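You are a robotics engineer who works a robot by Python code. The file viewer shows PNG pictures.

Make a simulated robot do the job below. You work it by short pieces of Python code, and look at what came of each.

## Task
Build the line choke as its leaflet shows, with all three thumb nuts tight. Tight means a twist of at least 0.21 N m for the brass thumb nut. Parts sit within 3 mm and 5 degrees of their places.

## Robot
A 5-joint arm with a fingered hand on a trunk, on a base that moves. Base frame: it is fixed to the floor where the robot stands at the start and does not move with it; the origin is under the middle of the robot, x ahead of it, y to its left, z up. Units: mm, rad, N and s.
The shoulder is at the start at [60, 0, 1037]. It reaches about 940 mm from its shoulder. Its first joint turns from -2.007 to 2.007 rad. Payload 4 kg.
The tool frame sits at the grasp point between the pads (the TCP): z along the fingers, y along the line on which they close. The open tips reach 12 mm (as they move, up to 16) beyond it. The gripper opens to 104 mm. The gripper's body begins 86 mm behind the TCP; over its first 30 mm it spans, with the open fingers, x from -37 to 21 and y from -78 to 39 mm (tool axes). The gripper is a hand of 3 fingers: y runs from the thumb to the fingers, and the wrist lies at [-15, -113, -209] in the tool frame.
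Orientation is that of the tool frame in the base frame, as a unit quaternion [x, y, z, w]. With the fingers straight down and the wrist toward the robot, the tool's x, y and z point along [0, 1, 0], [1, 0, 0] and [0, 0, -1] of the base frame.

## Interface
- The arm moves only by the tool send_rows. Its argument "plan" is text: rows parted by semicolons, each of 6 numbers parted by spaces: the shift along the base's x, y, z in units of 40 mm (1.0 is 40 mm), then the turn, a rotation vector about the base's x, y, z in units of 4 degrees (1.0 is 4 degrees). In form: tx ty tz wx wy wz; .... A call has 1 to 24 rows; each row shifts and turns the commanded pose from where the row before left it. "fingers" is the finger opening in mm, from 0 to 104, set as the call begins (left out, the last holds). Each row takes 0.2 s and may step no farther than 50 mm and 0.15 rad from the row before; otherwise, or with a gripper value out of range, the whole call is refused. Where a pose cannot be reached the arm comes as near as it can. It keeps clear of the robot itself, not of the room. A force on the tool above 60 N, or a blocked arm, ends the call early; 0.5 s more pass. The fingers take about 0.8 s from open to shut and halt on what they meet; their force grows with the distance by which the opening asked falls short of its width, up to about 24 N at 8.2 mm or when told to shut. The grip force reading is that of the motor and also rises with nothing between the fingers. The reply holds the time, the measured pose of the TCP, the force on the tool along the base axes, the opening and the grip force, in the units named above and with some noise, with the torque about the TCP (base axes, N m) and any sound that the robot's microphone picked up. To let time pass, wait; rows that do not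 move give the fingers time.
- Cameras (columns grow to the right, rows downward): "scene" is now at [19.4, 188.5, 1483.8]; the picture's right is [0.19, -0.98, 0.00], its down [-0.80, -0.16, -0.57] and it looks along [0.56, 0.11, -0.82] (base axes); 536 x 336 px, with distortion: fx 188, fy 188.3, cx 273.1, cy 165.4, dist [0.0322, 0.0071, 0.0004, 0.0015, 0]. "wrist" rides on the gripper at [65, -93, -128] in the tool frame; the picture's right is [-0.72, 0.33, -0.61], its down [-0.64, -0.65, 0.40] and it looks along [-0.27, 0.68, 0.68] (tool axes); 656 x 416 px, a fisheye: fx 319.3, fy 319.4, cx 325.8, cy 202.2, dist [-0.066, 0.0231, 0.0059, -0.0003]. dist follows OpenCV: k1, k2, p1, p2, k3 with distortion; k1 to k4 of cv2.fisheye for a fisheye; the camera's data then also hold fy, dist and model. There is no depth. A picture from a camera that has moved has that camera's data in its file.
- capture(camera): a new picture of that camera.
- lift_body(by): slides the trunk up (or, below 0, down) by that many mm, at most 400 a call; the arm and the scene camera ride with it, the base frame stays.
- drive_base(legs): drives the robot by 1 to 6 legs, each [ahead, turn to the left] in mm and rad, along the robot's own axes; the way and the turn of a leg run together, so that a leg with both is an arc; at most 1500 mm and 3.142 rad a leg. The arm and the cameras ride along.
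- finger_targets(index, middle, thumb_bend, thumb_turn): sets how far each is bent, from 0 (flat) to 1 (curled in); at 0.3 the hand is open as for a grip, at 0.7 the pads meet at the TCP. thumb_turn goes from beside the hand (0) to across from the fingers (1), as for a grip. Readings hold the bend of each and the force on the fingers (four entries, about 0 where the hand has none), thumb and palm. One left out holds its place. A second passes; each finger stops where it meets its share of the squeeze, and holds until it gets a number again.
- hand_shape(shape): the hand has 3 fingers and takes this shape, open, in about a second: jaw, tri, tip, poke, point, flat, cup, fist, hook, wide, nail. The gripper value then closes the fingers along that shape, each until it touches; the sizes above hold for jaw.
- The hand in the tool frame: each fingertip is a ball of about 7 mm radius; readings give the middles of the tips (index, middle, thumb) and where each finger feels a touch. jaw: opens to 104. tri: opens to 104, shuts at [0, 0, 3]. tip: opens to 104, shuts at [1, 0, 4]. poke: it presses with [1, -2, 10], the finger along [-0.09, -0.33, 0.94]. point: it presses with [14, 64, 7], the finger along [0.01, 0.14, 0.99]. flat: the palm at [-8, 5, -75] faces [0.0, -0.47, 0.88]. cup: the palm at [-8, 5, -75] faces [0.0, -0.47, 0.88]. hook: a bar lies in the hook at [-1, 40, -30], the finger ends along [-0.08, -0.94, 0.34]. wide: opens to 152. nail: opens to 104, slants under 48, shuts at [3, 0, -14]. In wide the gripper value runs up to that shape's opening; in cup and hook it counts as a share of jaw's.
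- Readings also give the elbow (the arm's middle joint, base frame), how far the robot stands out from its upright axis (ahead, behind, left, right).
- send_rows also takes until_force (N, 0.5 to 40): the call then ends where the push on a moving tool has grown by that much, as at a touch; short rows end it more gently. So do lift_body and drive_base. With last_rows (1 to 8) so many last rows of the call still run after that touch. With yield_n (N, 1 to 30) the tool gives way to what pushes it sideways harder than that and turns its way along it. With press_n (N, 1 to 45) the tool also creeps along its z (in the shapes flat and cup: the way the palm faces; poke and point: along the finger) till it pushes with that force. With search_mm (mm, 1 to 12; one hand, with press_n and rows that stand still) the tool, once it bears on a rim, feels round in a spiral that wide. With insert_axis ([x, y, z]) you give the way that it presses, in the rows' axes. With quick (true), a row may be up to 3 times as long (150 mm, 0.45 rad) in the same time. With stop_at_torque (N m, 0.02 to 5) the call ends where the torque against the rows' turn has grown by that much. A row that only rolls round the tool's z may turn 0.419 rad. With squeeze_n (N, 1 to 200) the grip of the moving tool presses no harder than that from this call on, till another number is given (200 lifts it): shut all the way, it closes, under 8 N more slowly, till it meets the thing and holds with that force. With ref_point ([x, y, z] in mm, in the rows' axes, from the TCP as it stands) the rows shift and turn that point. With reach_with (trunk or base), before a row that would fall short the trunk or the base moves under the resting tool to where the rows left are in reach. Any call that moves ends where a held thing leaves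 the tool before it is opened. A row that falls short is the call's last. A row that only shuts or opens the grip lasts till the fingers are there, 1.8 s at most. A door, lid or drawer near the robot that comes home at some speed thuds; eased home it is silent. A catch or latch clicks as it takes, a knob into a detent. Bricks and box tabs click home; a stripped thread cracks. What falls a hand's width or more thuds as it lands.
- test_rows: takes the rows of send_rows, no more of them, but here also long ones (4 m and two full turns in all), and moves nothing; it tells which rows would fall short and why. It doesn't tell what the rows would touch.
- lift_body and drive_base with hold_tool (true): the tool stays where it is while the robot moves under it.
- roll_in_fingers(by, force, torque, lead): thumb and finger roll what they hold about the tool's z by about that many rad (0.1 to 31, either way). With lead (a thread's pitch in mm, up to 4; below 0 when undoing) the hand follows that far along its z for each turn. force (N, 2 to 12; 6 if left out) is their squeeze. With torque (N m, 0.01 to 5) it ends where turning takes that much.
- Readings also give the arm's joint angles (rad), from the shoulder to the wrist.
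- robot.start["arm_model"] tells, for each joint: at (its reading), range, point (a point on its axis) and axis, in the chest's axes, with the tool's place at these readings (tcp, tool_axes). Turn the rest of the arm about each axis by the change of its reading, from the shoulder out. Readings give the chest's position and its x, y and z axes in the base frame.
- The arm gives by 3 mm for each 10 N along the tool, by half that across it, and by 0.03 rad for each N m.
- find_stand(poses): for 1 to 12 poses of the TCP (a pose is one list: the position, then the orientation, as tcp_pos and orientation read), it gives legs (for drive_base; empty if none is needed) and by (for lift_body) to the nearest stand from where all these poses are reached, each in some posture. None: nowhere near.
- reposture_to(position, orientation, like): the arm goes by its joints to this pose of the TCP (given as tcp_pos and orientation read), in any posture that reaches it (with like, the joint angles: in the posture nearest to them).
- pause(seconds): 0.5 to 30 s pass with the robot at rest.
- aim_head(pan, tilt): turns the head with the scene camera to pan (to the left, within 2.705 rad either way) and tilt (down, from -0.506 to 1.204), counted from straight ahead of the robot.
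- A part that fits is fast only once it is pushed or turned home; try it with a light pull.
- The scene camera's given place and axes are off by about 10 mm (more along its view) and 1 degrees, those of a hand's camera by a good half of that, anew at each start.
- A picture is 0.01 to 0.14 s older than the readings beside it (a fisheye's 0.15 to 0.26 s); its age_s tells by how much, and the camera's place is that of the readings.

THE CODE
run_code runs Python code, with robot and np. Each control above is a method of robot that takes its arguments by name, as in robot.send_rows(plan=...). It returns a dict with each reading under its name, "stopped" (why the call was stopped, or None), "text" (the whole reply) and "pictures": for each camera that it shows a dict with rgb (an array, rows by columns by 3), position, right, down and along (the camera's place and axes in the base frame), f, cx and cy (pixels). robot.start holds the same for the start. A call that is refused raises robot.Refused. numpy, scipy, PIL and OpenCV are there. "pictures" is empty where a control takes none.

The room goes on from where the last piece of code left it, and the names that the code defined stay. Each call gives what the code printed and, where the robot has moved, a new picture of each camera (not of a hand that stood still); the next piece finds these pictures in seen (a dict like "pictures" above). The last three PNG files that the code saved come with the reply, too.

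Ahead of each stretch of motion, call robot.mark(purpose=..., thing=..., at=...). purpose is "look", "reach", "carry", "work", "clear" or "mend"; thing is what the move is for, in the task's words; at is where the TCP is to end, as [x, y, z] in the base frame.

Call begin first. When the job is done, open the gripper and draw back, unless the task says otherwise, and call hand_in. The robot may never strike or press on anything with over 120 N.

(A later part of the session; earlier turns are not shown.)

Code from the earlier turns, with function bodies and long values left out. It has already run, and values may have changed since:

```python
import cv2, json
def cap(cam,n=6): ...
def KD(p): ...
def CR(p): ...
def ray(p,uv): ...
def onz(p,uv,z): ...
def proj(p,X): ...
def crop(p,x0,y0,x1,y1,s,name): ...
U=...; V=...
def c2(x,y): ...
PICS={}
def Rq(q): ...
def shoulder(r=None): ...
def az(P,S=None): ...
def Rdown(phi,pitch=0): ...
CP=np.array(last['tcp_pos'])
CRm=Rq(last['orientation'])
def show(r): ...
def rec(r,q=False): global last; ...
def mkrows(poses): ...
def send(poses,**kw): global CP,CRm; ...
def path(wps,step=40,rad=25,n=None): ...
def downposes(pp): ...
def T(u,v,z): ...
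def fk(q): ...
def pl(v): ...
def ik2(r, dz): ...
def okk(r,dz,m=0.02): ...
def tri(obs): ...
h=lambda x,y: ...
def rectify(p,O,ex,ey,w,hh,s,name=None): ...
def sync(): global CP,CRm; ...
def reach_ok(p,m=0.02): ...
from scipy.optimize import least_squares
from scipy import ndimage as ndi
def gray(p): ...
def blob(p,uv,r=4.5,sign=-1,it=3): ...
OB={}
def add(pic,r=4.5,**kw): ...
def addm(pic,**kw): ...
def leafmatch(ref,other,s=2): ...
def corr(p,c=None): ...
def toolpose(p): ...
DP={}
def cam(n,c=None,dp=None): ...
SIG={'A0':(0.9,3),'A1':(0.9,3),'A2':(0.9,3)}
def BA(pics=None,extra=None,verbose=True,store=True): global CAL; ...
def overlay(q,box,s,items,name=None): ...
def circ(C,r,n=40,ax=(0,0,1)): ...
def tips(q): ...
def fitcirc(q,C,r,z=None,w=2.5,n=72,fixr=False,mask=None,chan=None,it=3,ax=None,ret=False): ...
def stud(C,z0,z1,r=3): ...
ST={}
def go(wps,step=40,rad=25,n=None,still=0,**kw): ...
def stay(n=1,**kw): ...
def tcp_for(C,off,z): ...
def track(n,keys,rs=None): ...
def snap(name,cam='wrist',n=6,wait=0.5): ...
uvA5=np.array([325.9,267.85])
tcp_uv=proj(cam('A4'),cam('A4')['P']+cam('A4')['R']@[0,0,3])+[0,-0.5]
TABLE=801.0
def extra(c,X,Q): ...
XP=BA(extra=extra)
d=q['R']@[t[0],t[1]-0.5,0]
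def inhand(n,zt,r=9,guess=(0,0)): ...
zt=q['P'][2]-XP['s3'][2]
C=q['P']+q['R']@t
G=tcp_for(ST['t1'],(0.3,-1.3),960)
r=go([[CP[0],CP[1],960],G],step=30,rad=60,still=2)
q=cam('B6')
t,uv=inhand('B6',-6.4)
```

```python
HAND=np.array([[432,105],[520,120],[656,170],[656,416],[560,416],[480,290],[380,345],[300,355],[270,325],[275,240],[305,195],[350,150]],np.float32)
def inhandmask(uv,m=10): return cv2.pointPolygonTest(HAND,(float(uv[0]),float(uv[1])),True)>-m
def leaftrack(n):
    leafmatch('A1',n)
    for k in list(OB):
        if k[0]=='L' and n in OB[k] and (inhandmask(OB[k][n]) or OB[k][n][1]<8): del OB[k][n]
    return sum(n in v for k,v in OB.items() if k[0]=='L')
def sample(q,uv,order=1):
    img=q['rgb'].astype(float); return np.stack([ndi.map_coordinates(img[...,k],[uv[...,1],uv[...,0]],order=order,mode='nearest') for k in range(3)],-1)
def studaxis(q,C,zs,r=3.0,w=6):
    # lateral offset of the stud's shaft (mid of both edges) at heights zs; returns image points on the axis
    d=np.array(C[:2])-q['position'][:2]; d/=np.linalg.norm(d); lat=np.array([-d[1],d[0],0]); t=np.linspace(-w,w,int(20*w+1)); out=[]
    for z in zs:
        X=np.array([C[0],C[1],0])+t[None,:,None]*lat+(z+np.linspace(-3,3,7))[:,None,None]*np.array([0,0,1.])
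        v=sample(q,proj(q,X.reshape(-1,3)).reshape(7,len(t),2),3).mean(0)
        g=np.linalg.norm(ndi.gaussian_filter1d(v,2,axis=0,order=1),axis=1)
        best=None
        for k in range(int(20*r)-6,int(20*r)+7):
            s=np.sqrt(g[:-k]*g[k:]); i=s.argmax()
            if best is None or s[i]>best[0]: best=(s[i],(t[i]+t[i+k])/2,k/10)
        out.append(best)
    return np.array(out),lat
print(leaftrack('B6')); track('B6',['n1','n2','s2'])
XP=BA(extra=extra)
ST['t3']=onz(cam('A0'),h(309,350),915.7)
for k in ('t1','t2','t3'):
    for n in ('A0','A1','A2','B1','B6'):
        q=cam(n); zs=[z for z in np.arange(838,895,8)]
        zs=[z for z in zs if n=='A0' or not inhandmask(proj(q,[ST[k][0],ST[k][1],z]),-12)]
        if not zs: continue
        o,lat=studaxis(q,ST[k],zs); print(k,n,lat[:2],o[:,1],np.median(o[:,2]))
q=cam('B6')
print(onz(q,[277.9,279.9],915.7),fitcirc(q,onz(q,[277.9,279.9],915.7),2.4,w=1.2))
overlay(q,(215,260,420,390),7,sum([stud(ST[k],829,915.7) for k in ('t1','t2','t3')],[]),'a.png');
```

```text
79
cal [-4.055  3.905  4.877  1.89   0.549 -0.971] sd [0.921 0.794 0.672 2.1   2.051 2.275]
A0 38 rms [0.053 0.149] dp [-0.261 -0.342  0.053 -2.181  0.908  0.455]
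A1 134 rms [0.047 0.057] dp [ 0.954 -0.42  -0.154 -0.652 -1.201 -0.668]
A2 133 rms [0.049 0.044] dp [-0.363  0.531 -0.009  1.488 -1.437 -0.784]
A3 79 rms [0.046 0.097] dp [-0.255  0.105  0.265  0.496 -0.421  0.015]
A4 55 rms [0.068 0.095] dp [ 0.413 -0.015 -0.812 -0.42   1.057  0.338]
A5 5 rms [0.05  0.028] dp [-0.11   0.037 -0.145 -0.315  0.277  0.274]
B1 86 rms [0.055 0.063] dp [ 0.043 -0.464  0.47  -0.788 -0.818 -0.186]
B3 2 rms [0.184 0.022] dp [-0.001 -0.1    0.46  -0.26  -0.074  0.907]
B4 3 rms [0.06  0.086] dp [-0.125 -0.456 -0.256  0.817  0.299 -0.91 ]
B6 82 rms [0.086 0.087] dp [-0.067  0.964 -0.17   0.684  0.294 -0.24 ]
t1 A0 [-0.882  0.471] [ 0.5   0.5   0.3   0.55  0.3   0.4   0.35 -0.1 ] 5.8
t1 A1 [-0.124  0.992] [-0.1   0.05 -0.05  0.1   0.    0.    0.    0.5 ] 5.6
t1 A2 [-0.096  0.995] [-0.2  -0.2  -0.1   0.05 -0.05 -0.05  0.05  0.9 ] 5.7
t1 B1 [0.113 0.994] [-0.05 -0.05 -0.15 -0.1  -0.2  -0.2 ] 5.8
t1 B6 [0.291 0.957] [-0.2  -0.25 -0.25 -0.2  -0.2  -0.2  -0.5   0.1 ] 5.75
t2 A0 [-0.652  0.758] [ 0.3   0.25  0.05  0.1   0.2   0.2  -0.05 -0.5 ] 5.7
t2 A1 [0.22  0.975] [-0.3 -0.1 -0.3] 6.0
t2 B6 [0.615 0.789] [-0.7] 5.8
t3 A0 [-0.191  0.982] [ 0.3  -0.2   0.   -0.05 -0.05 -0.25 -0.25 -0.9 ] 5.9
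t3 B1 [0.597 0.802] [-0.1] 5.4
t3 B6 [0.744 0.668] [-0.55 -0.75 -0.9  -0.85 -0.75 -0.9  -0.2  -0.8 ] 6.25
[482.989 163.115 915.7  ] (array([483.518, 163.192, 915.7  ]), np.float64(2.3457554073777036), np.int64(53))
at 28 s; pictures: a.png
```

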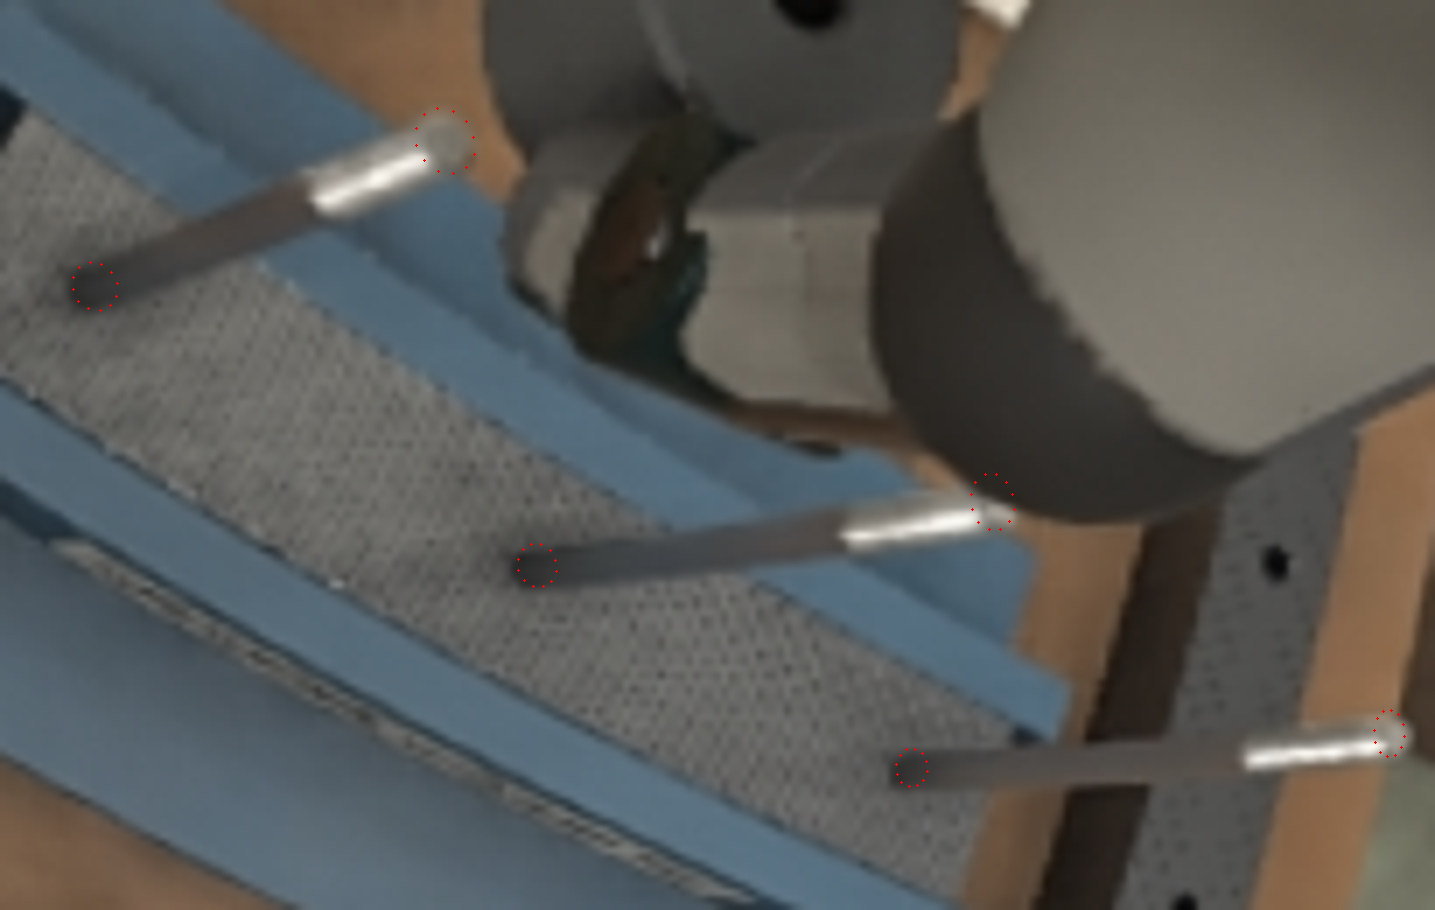

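```python
STUD={1:np.array([482.75,163.03,915.7]),2:np.array([504.65,96.85,915.7]),3:ST['t3']+[-0.85,-0.27,0]}
print(STUD)
q=cam('B6'); t,uv=inhand('B6',-6.4); C=q['P']+q['R']@t
print(t,C,fitcirc(q,C,14.2,w=1.5,mask=lambda th:np.ones(len(th),bool)),q['P'],CP)
d=STUD[1]-C; d[2]=0; d+=q['R']@[0,-0.25,0]*-1; print(d)
tgt=CP+d
r=go([[tgt[0],tgt[1],934]],step=15,still=1)
p=snap('B7'); print(leaftrack('B7')); track('B7',['n1','n2','s2'])
def locate(n,verbose=True):
    ks=[k for k in OB if n in OB[k] and k in XP]; X=np.array([XP[k] for k in ks]); uv=np.array([OB[k][n] for k in ks]).reshape(-1,2)
    w=np.array([(0.3 if k[0]=='L' else 1) for k in ks])[:,None]/0.2
    sp,sr=SIG.get(n,(0.6,1.5))
    def res(x):
        z=((proj(cam(n,None,x),X)-uv)*w).ravel() if len(ks) else np.zeros(0)
        return np.r_[z/(1+z*z/4)**.25,x[:3]/sp,x[3:]/sr]
    s=least_squares(res,np.zeros(6)); DP[n]=s.x
    if verbose and len(ks): print(n,len(ks),'dp',s.x,'rms',np.sqrt(((proj(cam(n),X)-uv)**2).mean()))
    return cam(n)
q=locate('B7'); t,uv=inhand('B7',-6.4); C=q['P']+q['R']@t; print(t,C,STUD[1]-C,q['P']-CP)
print(studaxis(q,STUD[1],np.arange(838,885,8))[0][:,1])
overlay(q,(190,200,375,340),7,stud(STUD[1],829,915.7),'a.png');
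```

```text
{1: array([482.75, 163.03, 915.7 ]), 2: array([504.65,  96.85, 915.7 ]), 3: array([526.436,  30.627, 915.7  ])}
[ 0.075  0.938 -6.4  ] [484.709 162.484 964.947] (array([484.049, 162.162, 964.947]), np.float64(14.837481567556688), np.int64(42)) [483.845 162.142 958.546] [484.572 163.207 960.   ]
[-1.72   0.619  0.   ]
t 29.0 stop None tcp [482.8, 163.0, 932.2] z [ 0.001  0.004 -1.   ] F [0.3, -0.8, -0.7] T [-0.02, 0.02, 0.0] w 22.7 gf 14.2 [6.5, 5.5, 0.0, 0.0, 11.9, 0.1]
    ['touch: [[7.0, 12.6, 3.6], [-6.9, 13.7, 3.5], [-0.1, -13.7, 3.5]]', "joints allow a turn about the tool's z of: [0.0, 0.0]"]
81
B7 84 dp [ 0.333 -0.031  1.641 -0.006 -1.461  1.094] rms 0.08966529175675761
[-0.244  0.636 -6.4  ] [483.887 163.409 940.1  ] [ -1.137  -0.379 -24.4  ] [ 0.369 -0.356 -0.301]
[ 0.05  0.   -0.1   0.05 -0.05 -0.1 ]
at 29 s; pictures: scene, wrist, a.png
```

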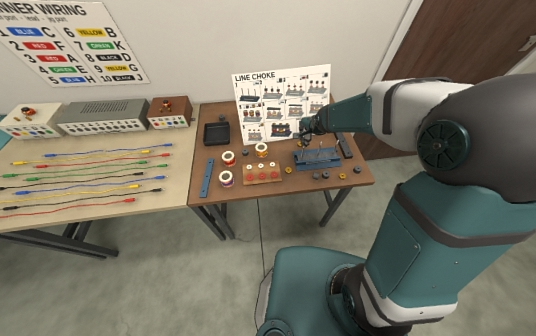

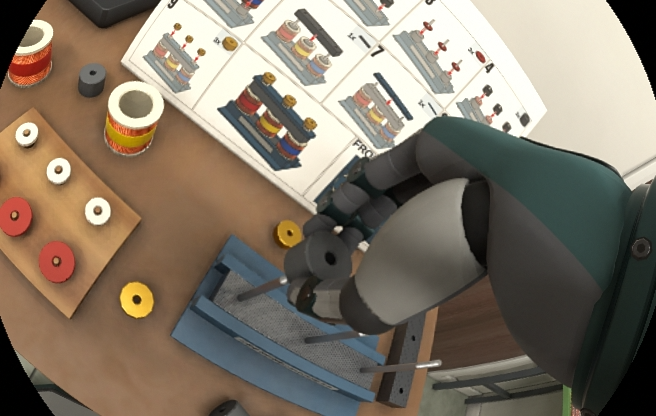

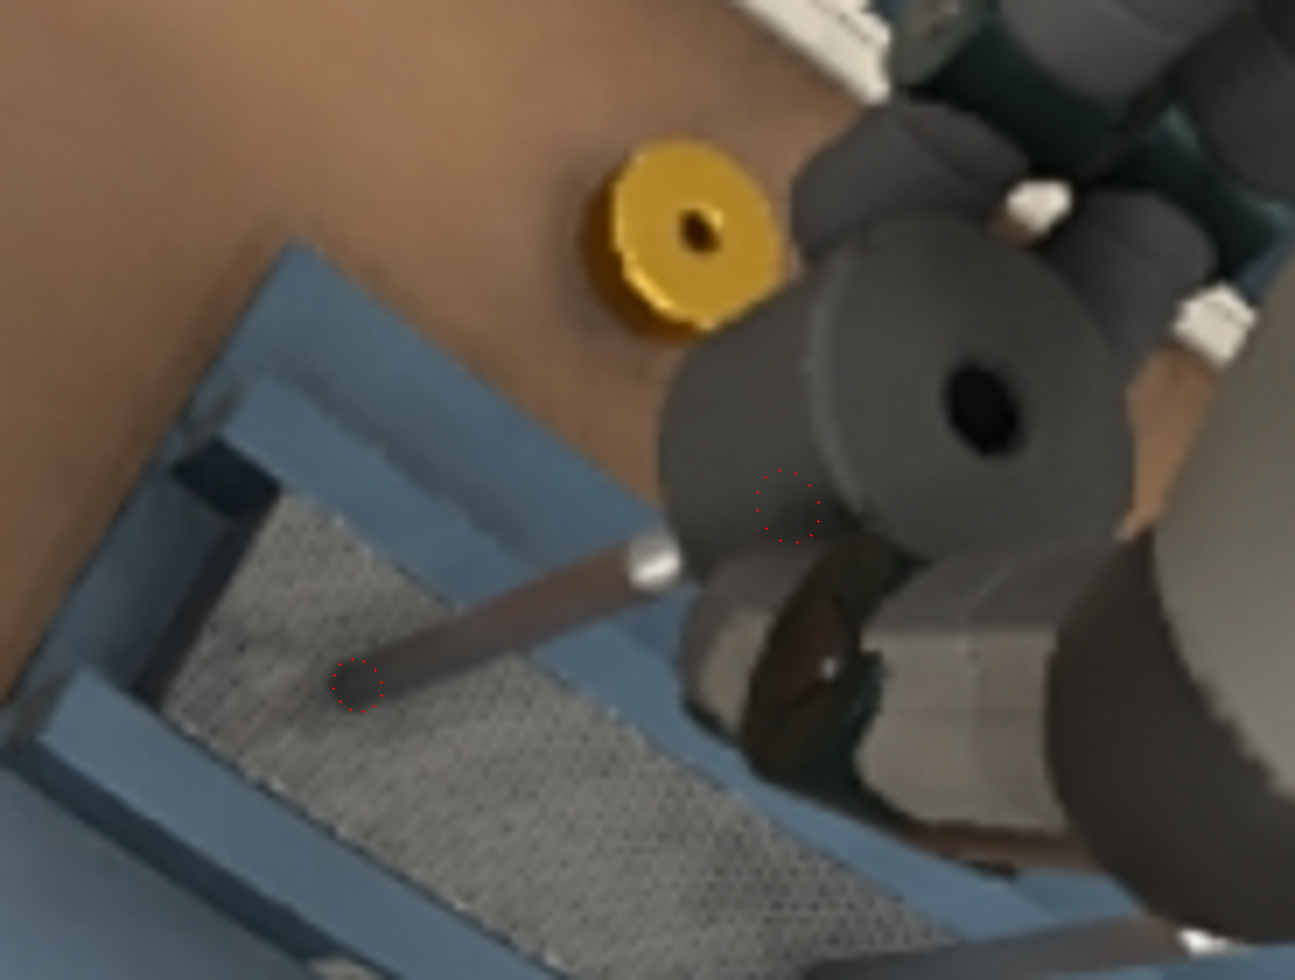

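```python
tgt=CP+[-0.85,-0.25,0]
r=go([[tgt[0],tgt[1],932],[tgt[0],tgt[1],915]],n=7,rad=1,until_force=4)
p=snap('B8'); crop(p,190,200,375,340,7,'a.png')
```

```text
t 30.7 stop None tcp [482.5, 163.6, 915.2] z [ 0.001  0.004 -1.   ] F [-0.2, -0.8, -0.4] T [-0.03, 0.01, 0.03] w 22.7 gf 13.7 [6.4, 6.0, 0.0, 0.0, 11.9, 0.0]
    ['touch: [[6.6, 13.4, 3.7], [-6.9, 14.0, 2.9], [0.4, -13.4, 2.7]]', "joints allow a turn about the tool's z of: [0.0, 0.0]"]
at 31 s; pictures: scene, wrist, a.png
```

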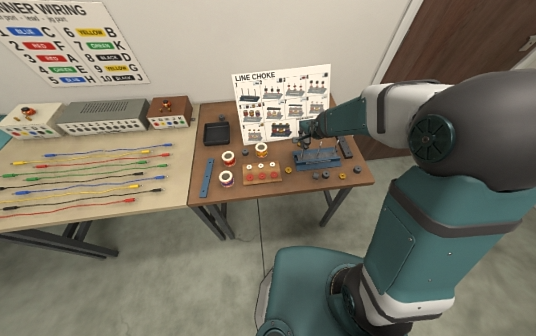

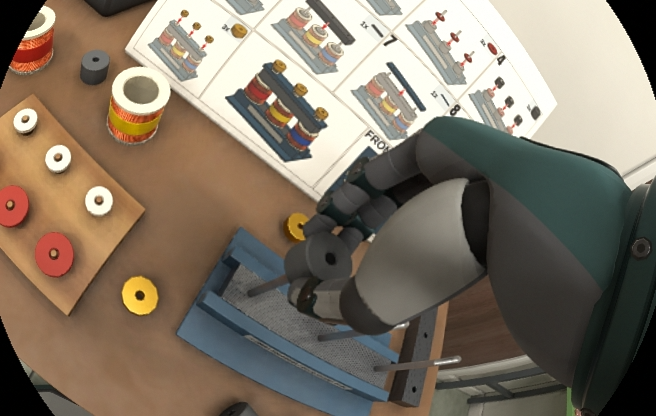

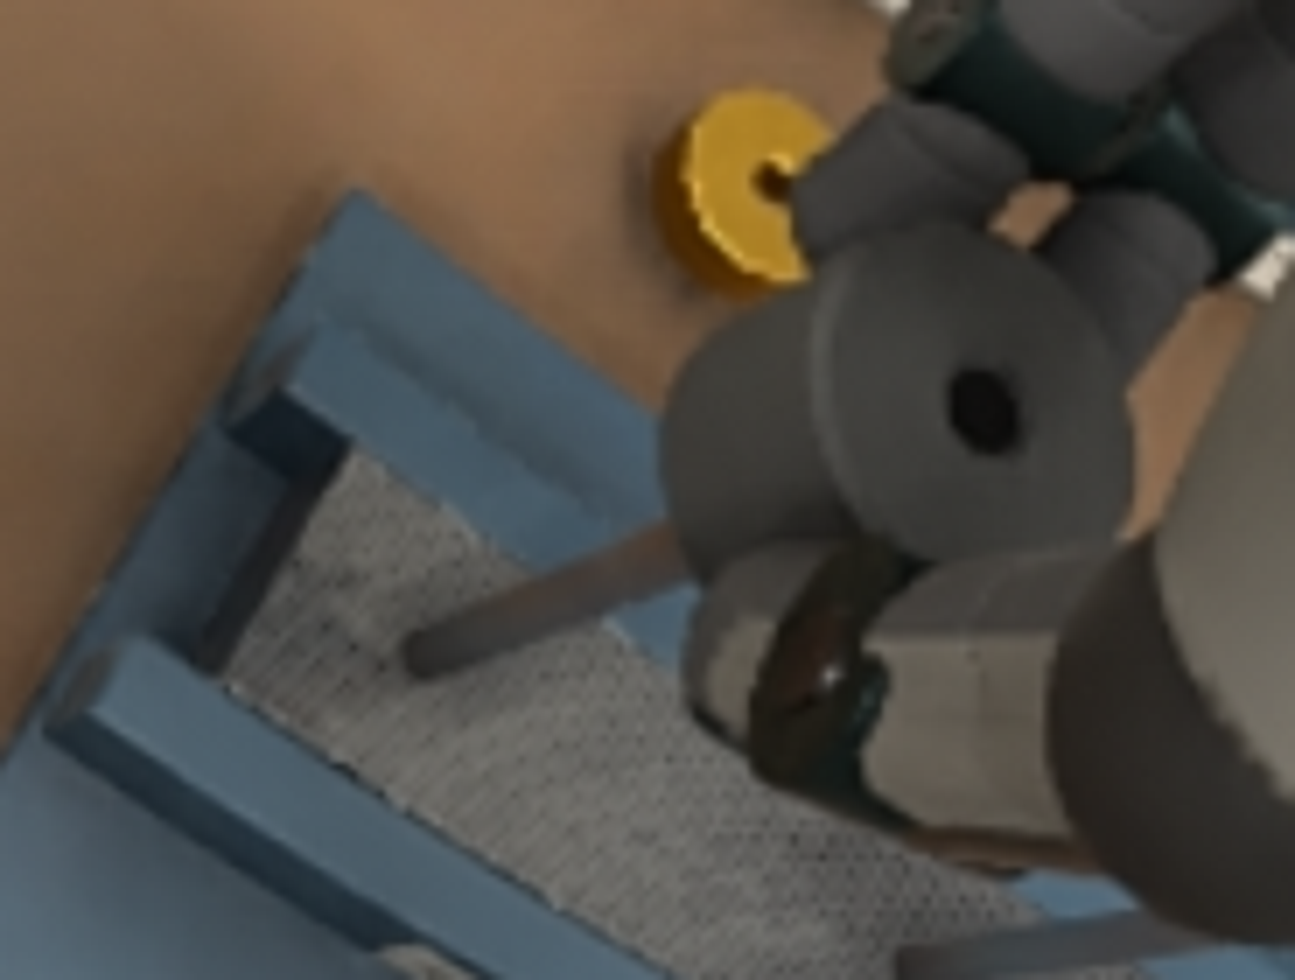

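```python
r=go([[CP[0],CP[1],839]],n=15,until_force=4)
p=snap('B9'); crop(p,190,150,420,340,6,'a.png')
```

```text
t 34.5 stop stopped in row 15: the force on the tool changed by as much as was asked; the commanded pose now lies on the row's line, as far along as the tool got tcp [483.6, 163.6, 840.9] z [ 0.002  0.003 -1.   ] F [2.4, -0.1, 0.9] T [0.01, -0.04, -0.01] w 23.6 gf 14.3 [8.3, 7.7, 0.0, 0.0, 12.2, 0.1]
    ['touch: [[6.0, 11.9, 2.7], [-7.2, 15.4, 3.0], [-1.4, -14.3, 2.6]]', "joints allow a turn about the tool's z of: [0.0, 0.0]", "stopped in row 15: the force on the tool changed by as much as was asked; the commanded pose now lies on the row's line, as far along as the tool got"]
at 34 s; pictures: scene, wrist, a.png
```

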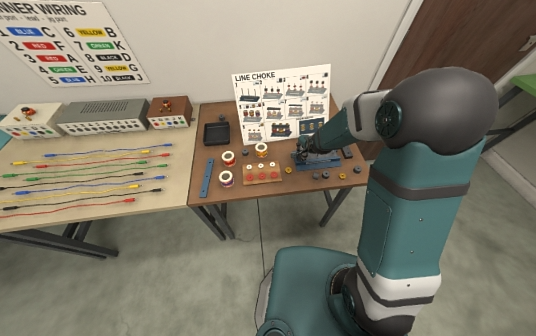

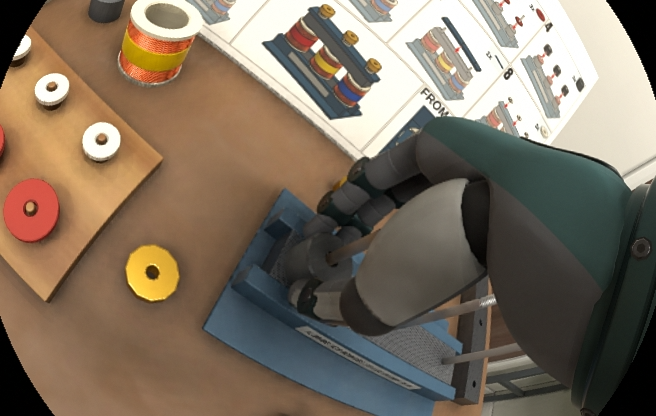

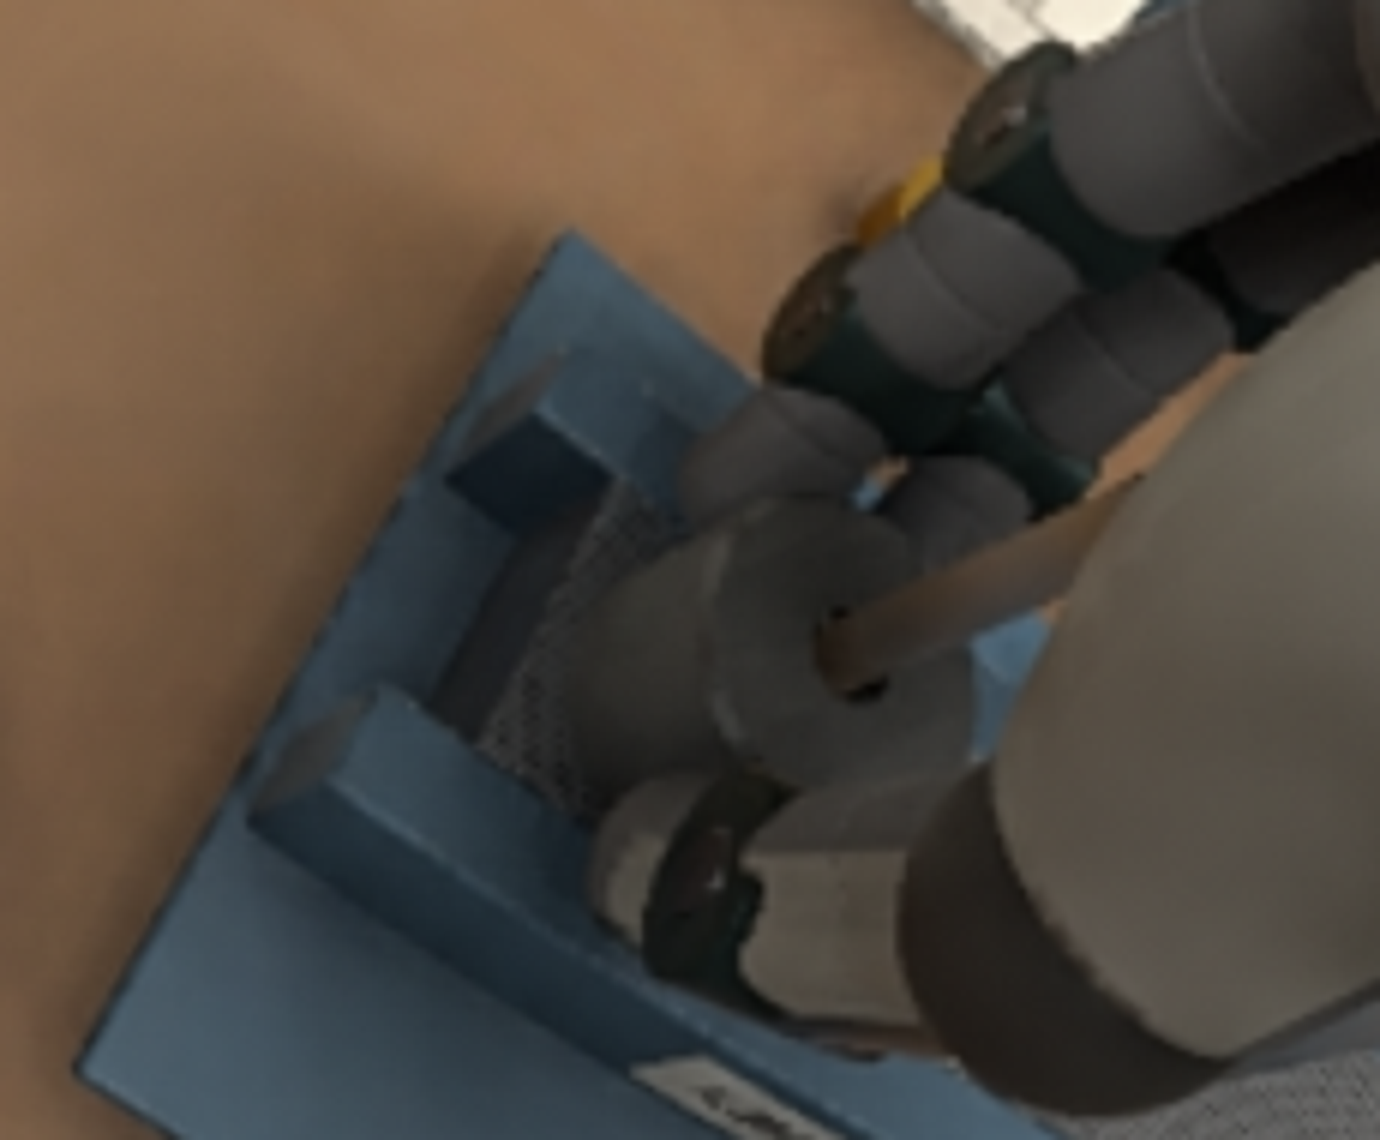

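```python
def cylpts(C,ax,r,L,n=36):
    ax=np.array(ax,float); return np.r_[circ(C+ax*L/2,r,n,ax),circ(C-ax*L/2,r,n,ax)]
q=cam('B1')
c2f=lambda x,y:[190+(x+.5)/7-.5,300+(y+.5)/7-.5]
zc=801+14.7
cs=[onz(q,c2f(*a),zc) for a in ((272,432),(445,322),(545,460),(385,570))]
print(np.array(cs)); C=np.mean(cs,0); ax=(cs[0]+cs[1]-cs[2]-cs[3])/2; print(C,np.linalg.norm(ax),np.degrees(np.arctan2(ax[1],ax[0])),C@U,C@V)
ax/=np.linalg.norm(ax)
overlay(q,(215,335,315,410),12,[(cylpts(C,ax,14.7,20.7),(255,0,0)),(circ(XP['s5'],14.7),(0,255,0))],'a.png')
print(XP['s5'],np.degrees(az(C)),np.degrees(az(XP['s5'])),(C-XP['s5'])@Rdown(az(XP['s5'])))
print('table edge',[ (onz(q,uv,801)@U) for uv in (c2f(0,650),c2f(300,808))])
FALL=(C,ax)
```

```text
[[395.128 108.648 815.7  ]
 [423.894 103.137 815.7  ]
 [420.921  79.912 815.7  ]
 [393.22   85.294 815.7  ]]
[408.291  94.248 815.7  ] 23.417061461870524 84.01761084101449 416.8977522863324 -42.192826775714096
[421.95   53.611 822.303] 11.200103215499333 5.33280784826266 [41.731 -9.823  6.603]
table edge [np.float64(365.4252557481158), np.float64(364.45400126448106)]
at 34 s; pictures: a.png
```

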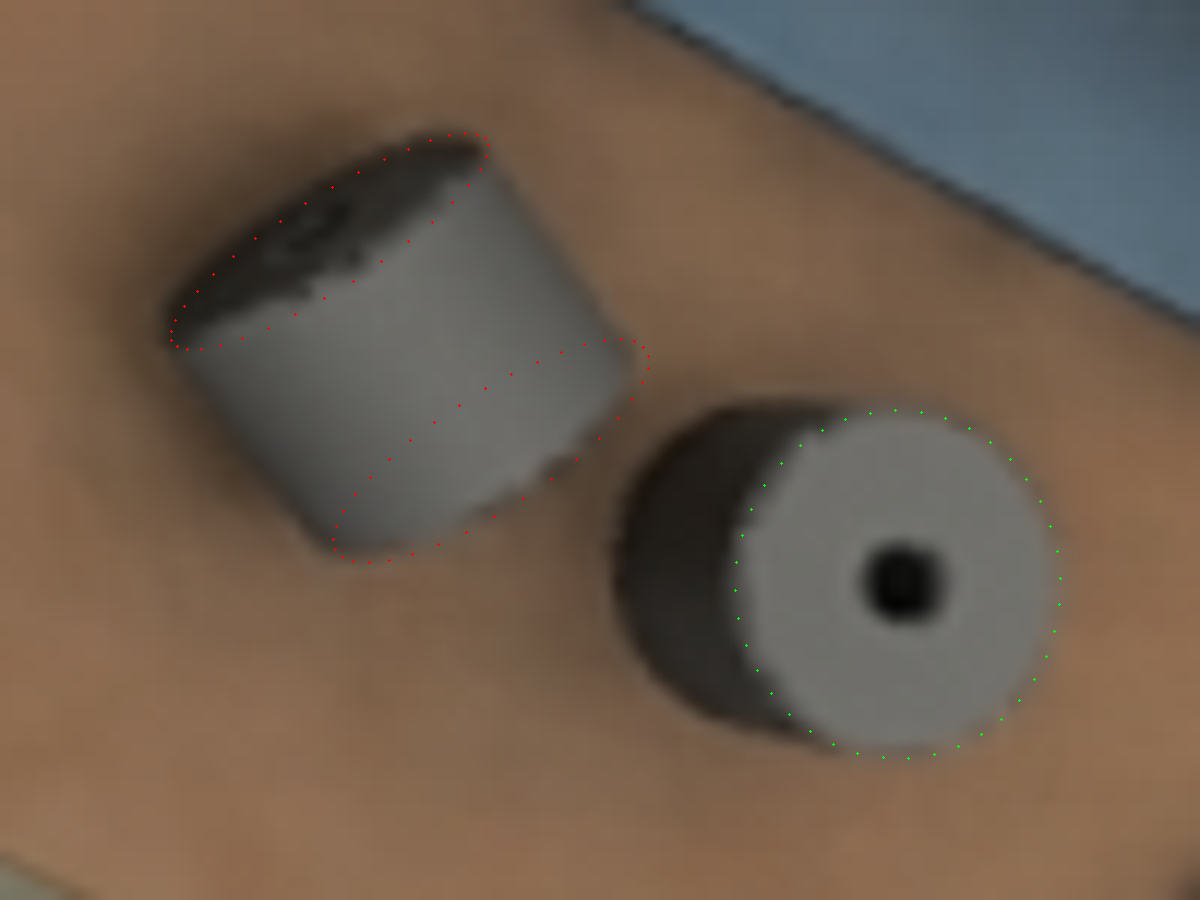

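```python
def release(w,nrows=2,thing='part'):
    robot.mark(purpose='clear',thing=thing,at=[CP[0],CP[1],940])
    return stay(nrows,fingers=w)
release(45,1,'core slug')
G=tcp_for(XP['s5'],(0,0.3),815.7)
robot.mark(purpose='reach',thing='core slug',at=list(G))
r=go([[CP[0],CP[1],950],[G[0],G[1],950],G+[0,0,30]],step=40,rad=22)
r=go([G],step=14,still=1)
p=snap('C0'); q=cam('C0'); zt=q['P'][2]-822; print(inhand('C0',zt))
overlay(q,(200,170,400,340),6,tips(q)+[(circ(XP['s5'],14.6),(255,0,0))],'a.png');
```

```text
t 35.7 stop None tcp [480.6, 163.1, 841.7] z [ 0.001  0.002 -1.   ] F [0.3, 1.2, 0.6] T [0.01, 0.03, 0.0] w 46.0 gf 0.0 [0.1, 0.1, 0.0, 0.0, 0.1, 0.0]
    ['mean force: [0.9, 0.23, 0.19]', "joints allow a turn about the tool's z of: [0.0, 0.0]"]
t 38.2 stop None tcp [420.1, 52.2, 845.5] z [ 0.    -0.003 -1.   ] F [0.8, -0.5, 0.5] T [-0.03, 0.01, 0.01] w 46.1 gf 0.0 [0.1, 0.0, 0.0, 0.0, 0.0, 0.0]
    ["joints allow a turn about the tool's z of: [0.0, 0.0]"]
t 39.4 stop None tcp [418.5, 52.5, 816.6] z [ 0.    -0.006 -1.   ] F [-0.5, -1.3, 0.5] T [-0.01, 0.02, -0.03] w 46.1 gf 0.1 [0.1, 0.0, 0.0, 0.0, 0.0, 0.0]
    ["joints allow a turn about the tool's z of: [0.0, 0.0]"]
(array([ 0.177,  2.729, -5.325]), array([329.558, 254.962]))
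at 39 s; pictures: scene, wrist, a.png
```

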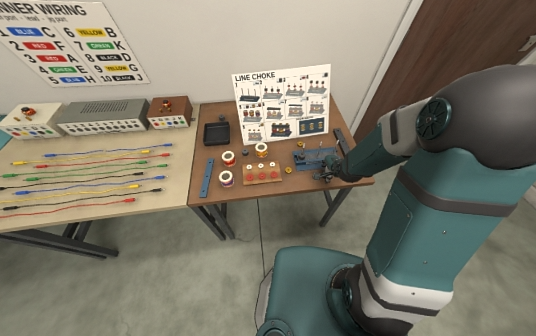

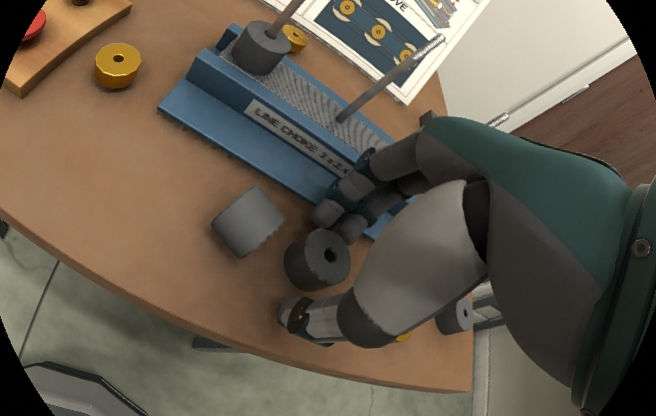

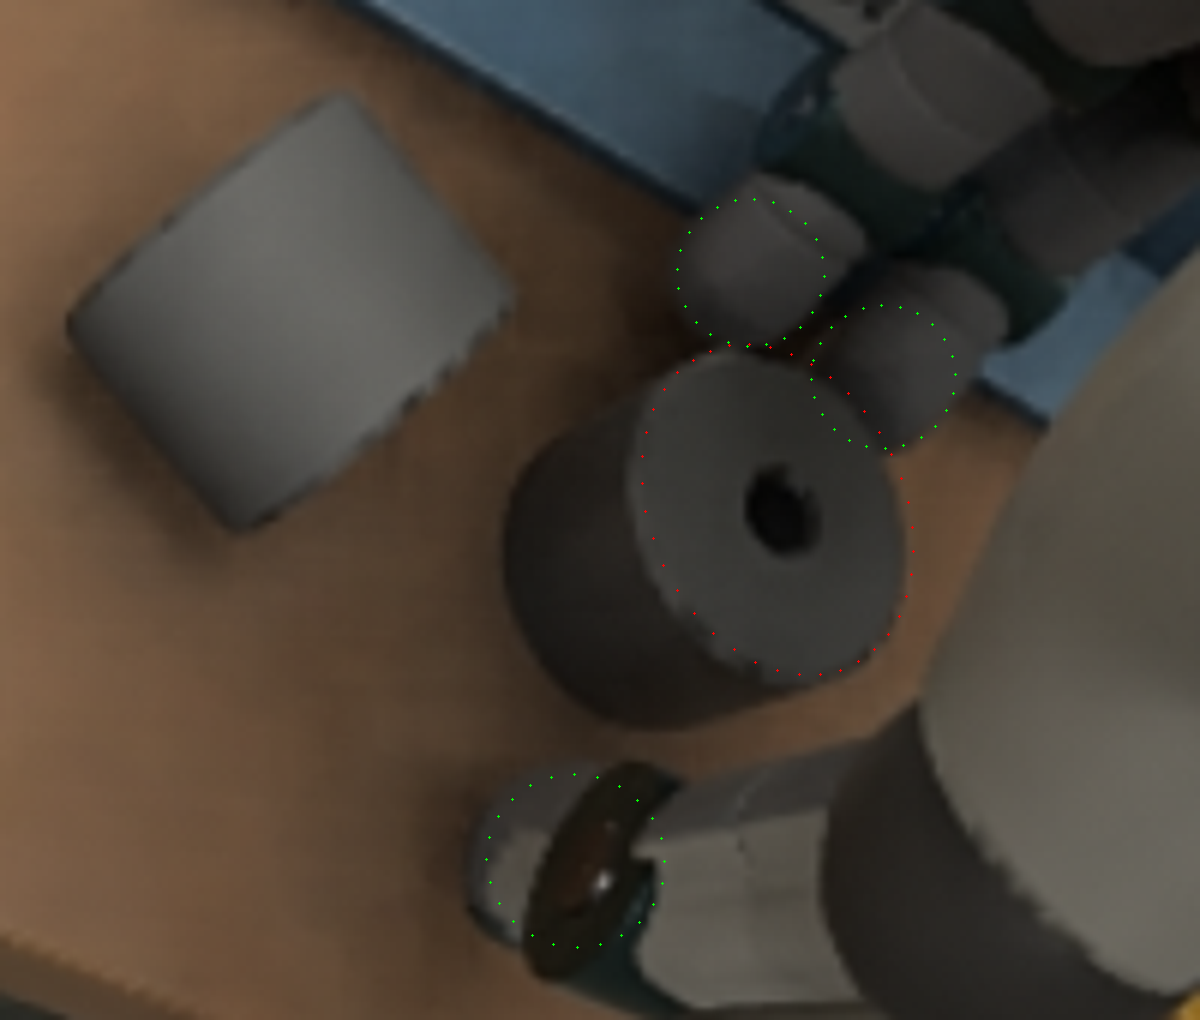

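```python
leaftrack('C0'); track('C0',['n2','s5']); q=locate('C0'); zt=q['P'][2]-822; print(zt)
r=stay(1,fingers=0,squeeze_n=14)
def carry(k,off,zh,zclear,thing,zend,step=32):
    G=tcp_for(STUD[k],off,zh)
    robot.mark(purpose='carry',thing=thing,at=[G[0],G[1],zend])
    return go([[CP[0],CP[1],zclear],[G[0],G[1],zclear],G],step=step,rad=22,still=2)
r=carry(2,(0,0.7),935,950,'core slug onto middle stud',841)
def measure(n,k,zt,rr=9,R_out=14.7,H=20.7,lm=('n1','n2'),zs=np.arange(852,885,8)):
    p=snap(n); leaftrack(n); q=cam(n)
    track(n,[a for a in lm if not inhandmask(proj(q,XP[a]),12) and 15<proj(q,XP[a])[0]<640 and 10<proj(q,XP[a])[1]<405])
    q=locate(n); t,uv=inhand(n,zt,rr); C=q['P']+q['R']@t
    C2,r2,inl=fitcirc(q,C,R_out,w=1.3)
    print('in hand',t,'outer',(C2-q['P'])@q['R'],r2,inl,'P-CP',q['P']-CP)
    print('stud lateral',studaxis(q,STUD[k],zs)[0][:,1])
    Cm=(C+C2)/2; Cb=Cm+q['R'][:,2]*H; d=STUD[k]-Cb; print('to go',d)
    overlay(q,(190,200,375,340),7,stud(STUD[k],827.5,915.7)+[(circ(Cm,R_out),(0,255,0)),(circ(Cb,R_out),(255,255,0))],'a.png')
    return d
d=measure('C1',2,zt)
```

```text
C0 8 dp [ 0.764 -0.086  0.008  0.525 -0.226 -1.057] rms 0.1362194933550621
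-5.3164774792763865
t 40.9 stop None tcp [418.5, 52.5, 816.5] z [ 0.    -0.006 -1.   ] F [0.9, 0.1, -0.3] T [0.0, 0.0, 0.02] w 25.5 gf 14.0 [3.9, 3.7, 0.1, 0.0, 7.5, 0.1]
    ['mean force: [0.03, 0.33, 0.03]', 'touch: [[6.4, 14.0, 4.7], [-6.4, 15.9, 2.8], [0.0, -13.0, 1.6]]', "joints allow a turn about the tool's z of: [0.0, 0.0]"]
t 43.2 stop None tcp [501.2, 95.9, 936.9] z [ 0.    -0.006 -1.   ] F [0.1, 0.6, -0.6] T [0.01, 0.0, 0.03] w 22.4 gf 14.2 [6.0, 6.5, 0.0, 0.1, 11.8, 0.0]
    ['mean force: [0.0, 0.59, -1.04]', 'touch: [[6.8, 14.1, 4.6], [-6.4, 14.1, 2.8], [1.1, -13.0, 2.9]]', "joints allow a turn about the tool's z of: [0.0, 0.0]"]
C1 79 dp [-0.201  0.055 -0.218 -0.498  0.699  0.086] rms 0.08511863485127227
in hand [ 0.335  0.161 -5.316] outer [-0.079 -0.649 -5.314] 15.304418170073026 36 P-CP [-2.283 -1.144  1.993]
stud lateral [ 0.05  0.25  0.05 -0.05  0.05]
to go [ 3.225  1.269 -5.908]
at 43 s; pictures: scene, wrist, a.png
```

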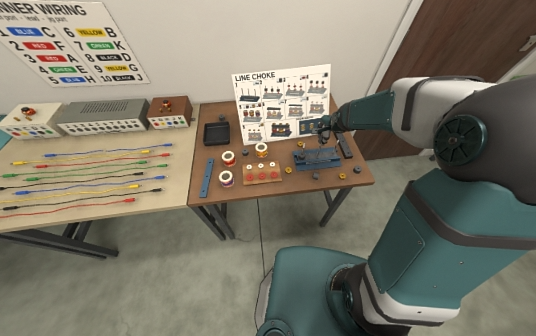

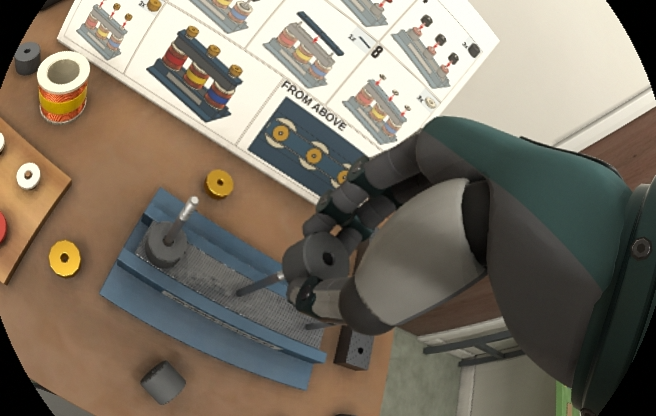

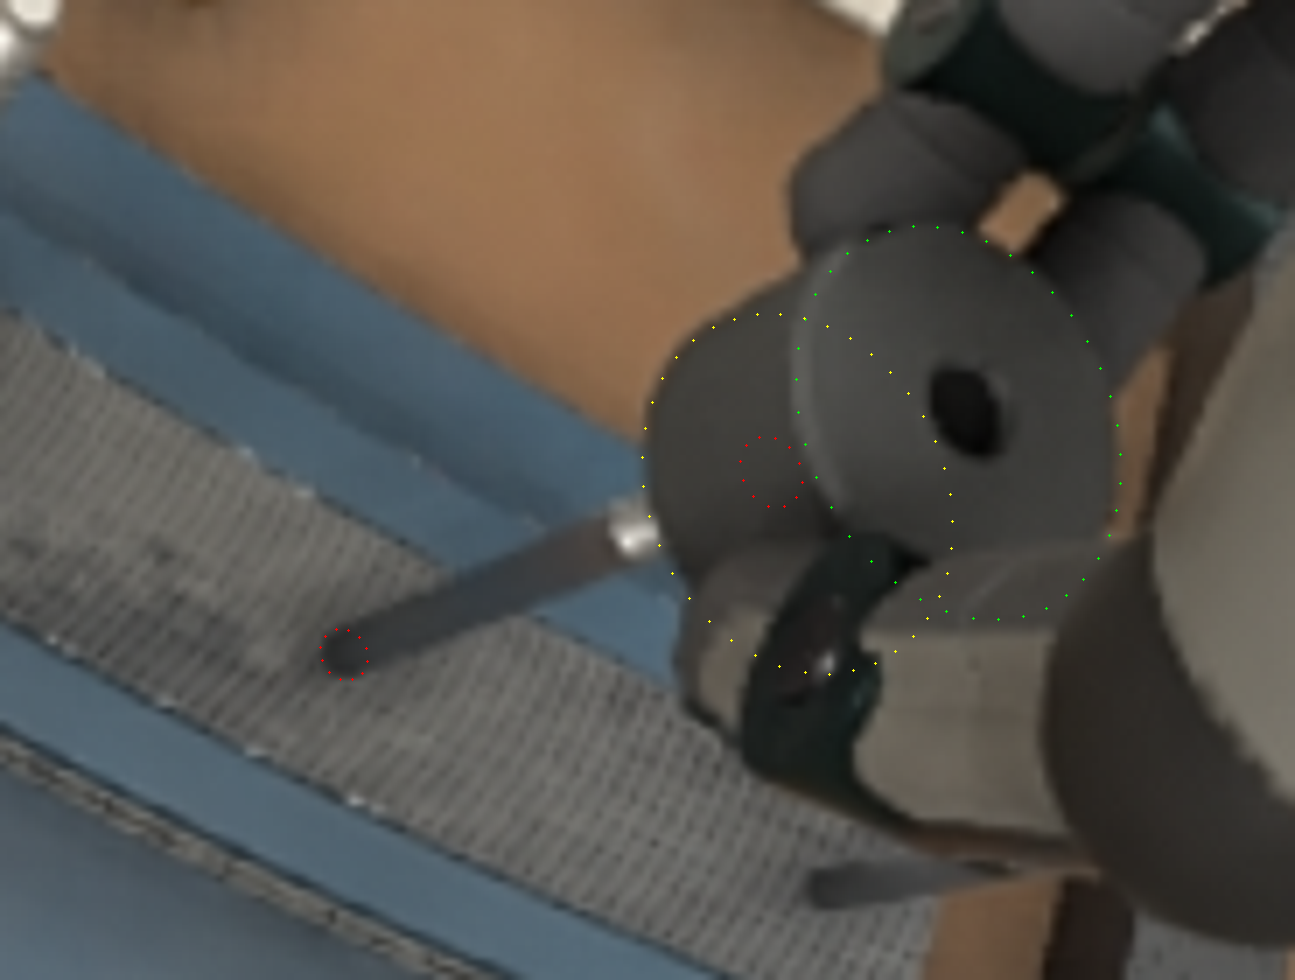

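```python
def send(poses,**kw):
    global CP,CRm
    P0=CP.copy()
    r=robot.send_rows(plan=mkrows(poses),**kw); rec(r)
    if r['stopped'] and "row's line" in r['stopped']:
        import re
        i=int(re.search(r'row (\d+)',r['stopped']).group(1))-1
        a=P0 if i==0 else np.array(poses[i-1][0]); b=np.array(poses[i][0]); e=(b-a)/max(np.linalg.norm(b-a),1e-6)
        CP=a+e*((np.array(r['tcp_pos'])-a)@e); CRm=poses[i][1]
    elif r['stopped'] or 'press_n' in kw or 'yield_n' in kw:
        CP=np.array(r['tcp_pos']); CRm=Rq(r['orientation'])
    else: CP,CRm=np.array(poses[-1][0],float),poses[-1][1]
    return r
def resync(n):
    global CP,CRm
    q=cam(n); CP=q['P'].copy(); CRm=q['R'].copy()
def insert(d,zend,f=4,pre=2.5,v=5.0,**kw):
    # sideways correction while sinking to pre mm above the tip, then straight down
    a=CP+[d[0],d[1],min(d[2]+pre,0)]
    pp=[a,a+[0,0,-1.5],a+[0,0,-4]]
    n=int(np.ceil((pp[-1][2]-zend)/v)); pp+=[np.array([a[0],a[1],z]) for z in np.linspace(pp[-1][2],zend,n+1)[1:]]
    return send(downposes(pp),until_force=f,**kw)
resync('C1')
r=insert(d,839.5)
p=snap('C2'); crop(p,190,150,420,340,5,'a.png')
```

```text
t 45.5 stop stopped in row 9: the force on the tool changed by as much as was asked; the commanded pose now lies on the row's line, as far along as the tool got tcp [506.0, 96.6, 908.4] z [ 0.001  0.002 -1.   ] F [-0.6, -5.2, -1.6] T [-0.02, -0.01, -0.04] w 23.8 gf 14.4 [5.6, 7.7, 0.0, 0.0, 12.4, 0.0]
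    ['touch: [[5.6, 13.7, 2.7], [-5.9, 14.3, 3.5], [0.8, -13.8, 2.7]]', "joints allow a turn about the tool's z of: [0.0, 0.0]", "stopped in row 9: the force on the tool changed by as much as was asked; the commanded pose now lies on the row's line, as far along as the tool got"]
at 46 s; pictures: scene, wrist, a.png
```

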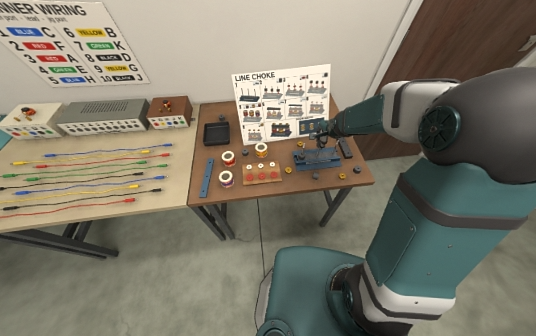

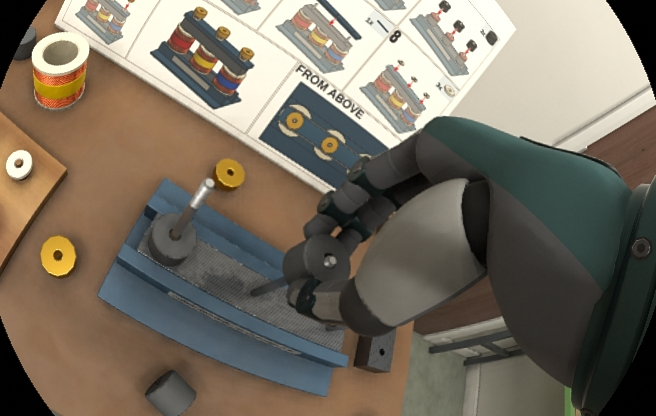

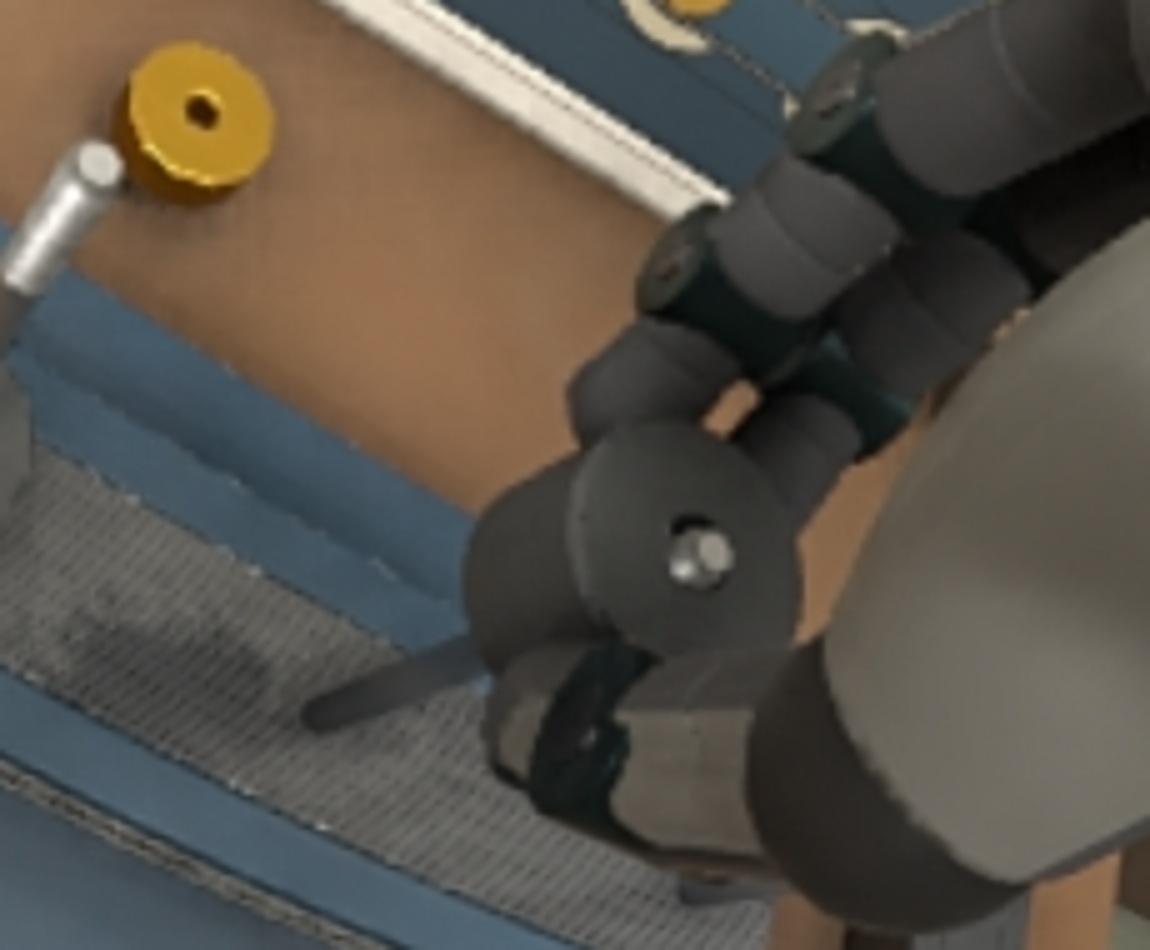

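```python
leaftrack('C2'); track('C2',['n1','n2']); q=locate('C2'); print(q['P'],CP,q['P']-CP)
a=CP+[-0.3,-1.3,-3]
pp=[a]+[np.array([a[0],a[1],z]) for z in np.linspace(a[2],840.5,14)[1:]]
r=send(downposes(pp),until_force=8)
p=snap('C3'); crop(p,190,150,420,340,5,'a.png')
```

```text
C2 69 dp [-0.611  0.977 -0.198 -0.263  0.28  -0.738] rms 0.6709013050118489
[505.442  97.753 909.1  ] [504.902  96.861 908.4  ] [0.54  0.892 0.7  ]
t 48.6 stop None tcp [505.6, 97.5, 841.7] z [ 0.001  0.002 -1.   ] F [-0.1, -2.7, 2.4] T [-0.03, -0.01, -0.01] w 24.0 gf 13.7 [6.8, 8.1, 0.0, 0.0, 12.1, 0.0]
    ['touch: [[5.1, 13.2, 3.5], [-5.6, 14.4, 3.8], [0.9, -13.9, 2.5]]', "joints allow a turn about the tool's z of: [0.0, 0.0]"]
at 49 s; pictures: scene, wrist, a.png
```

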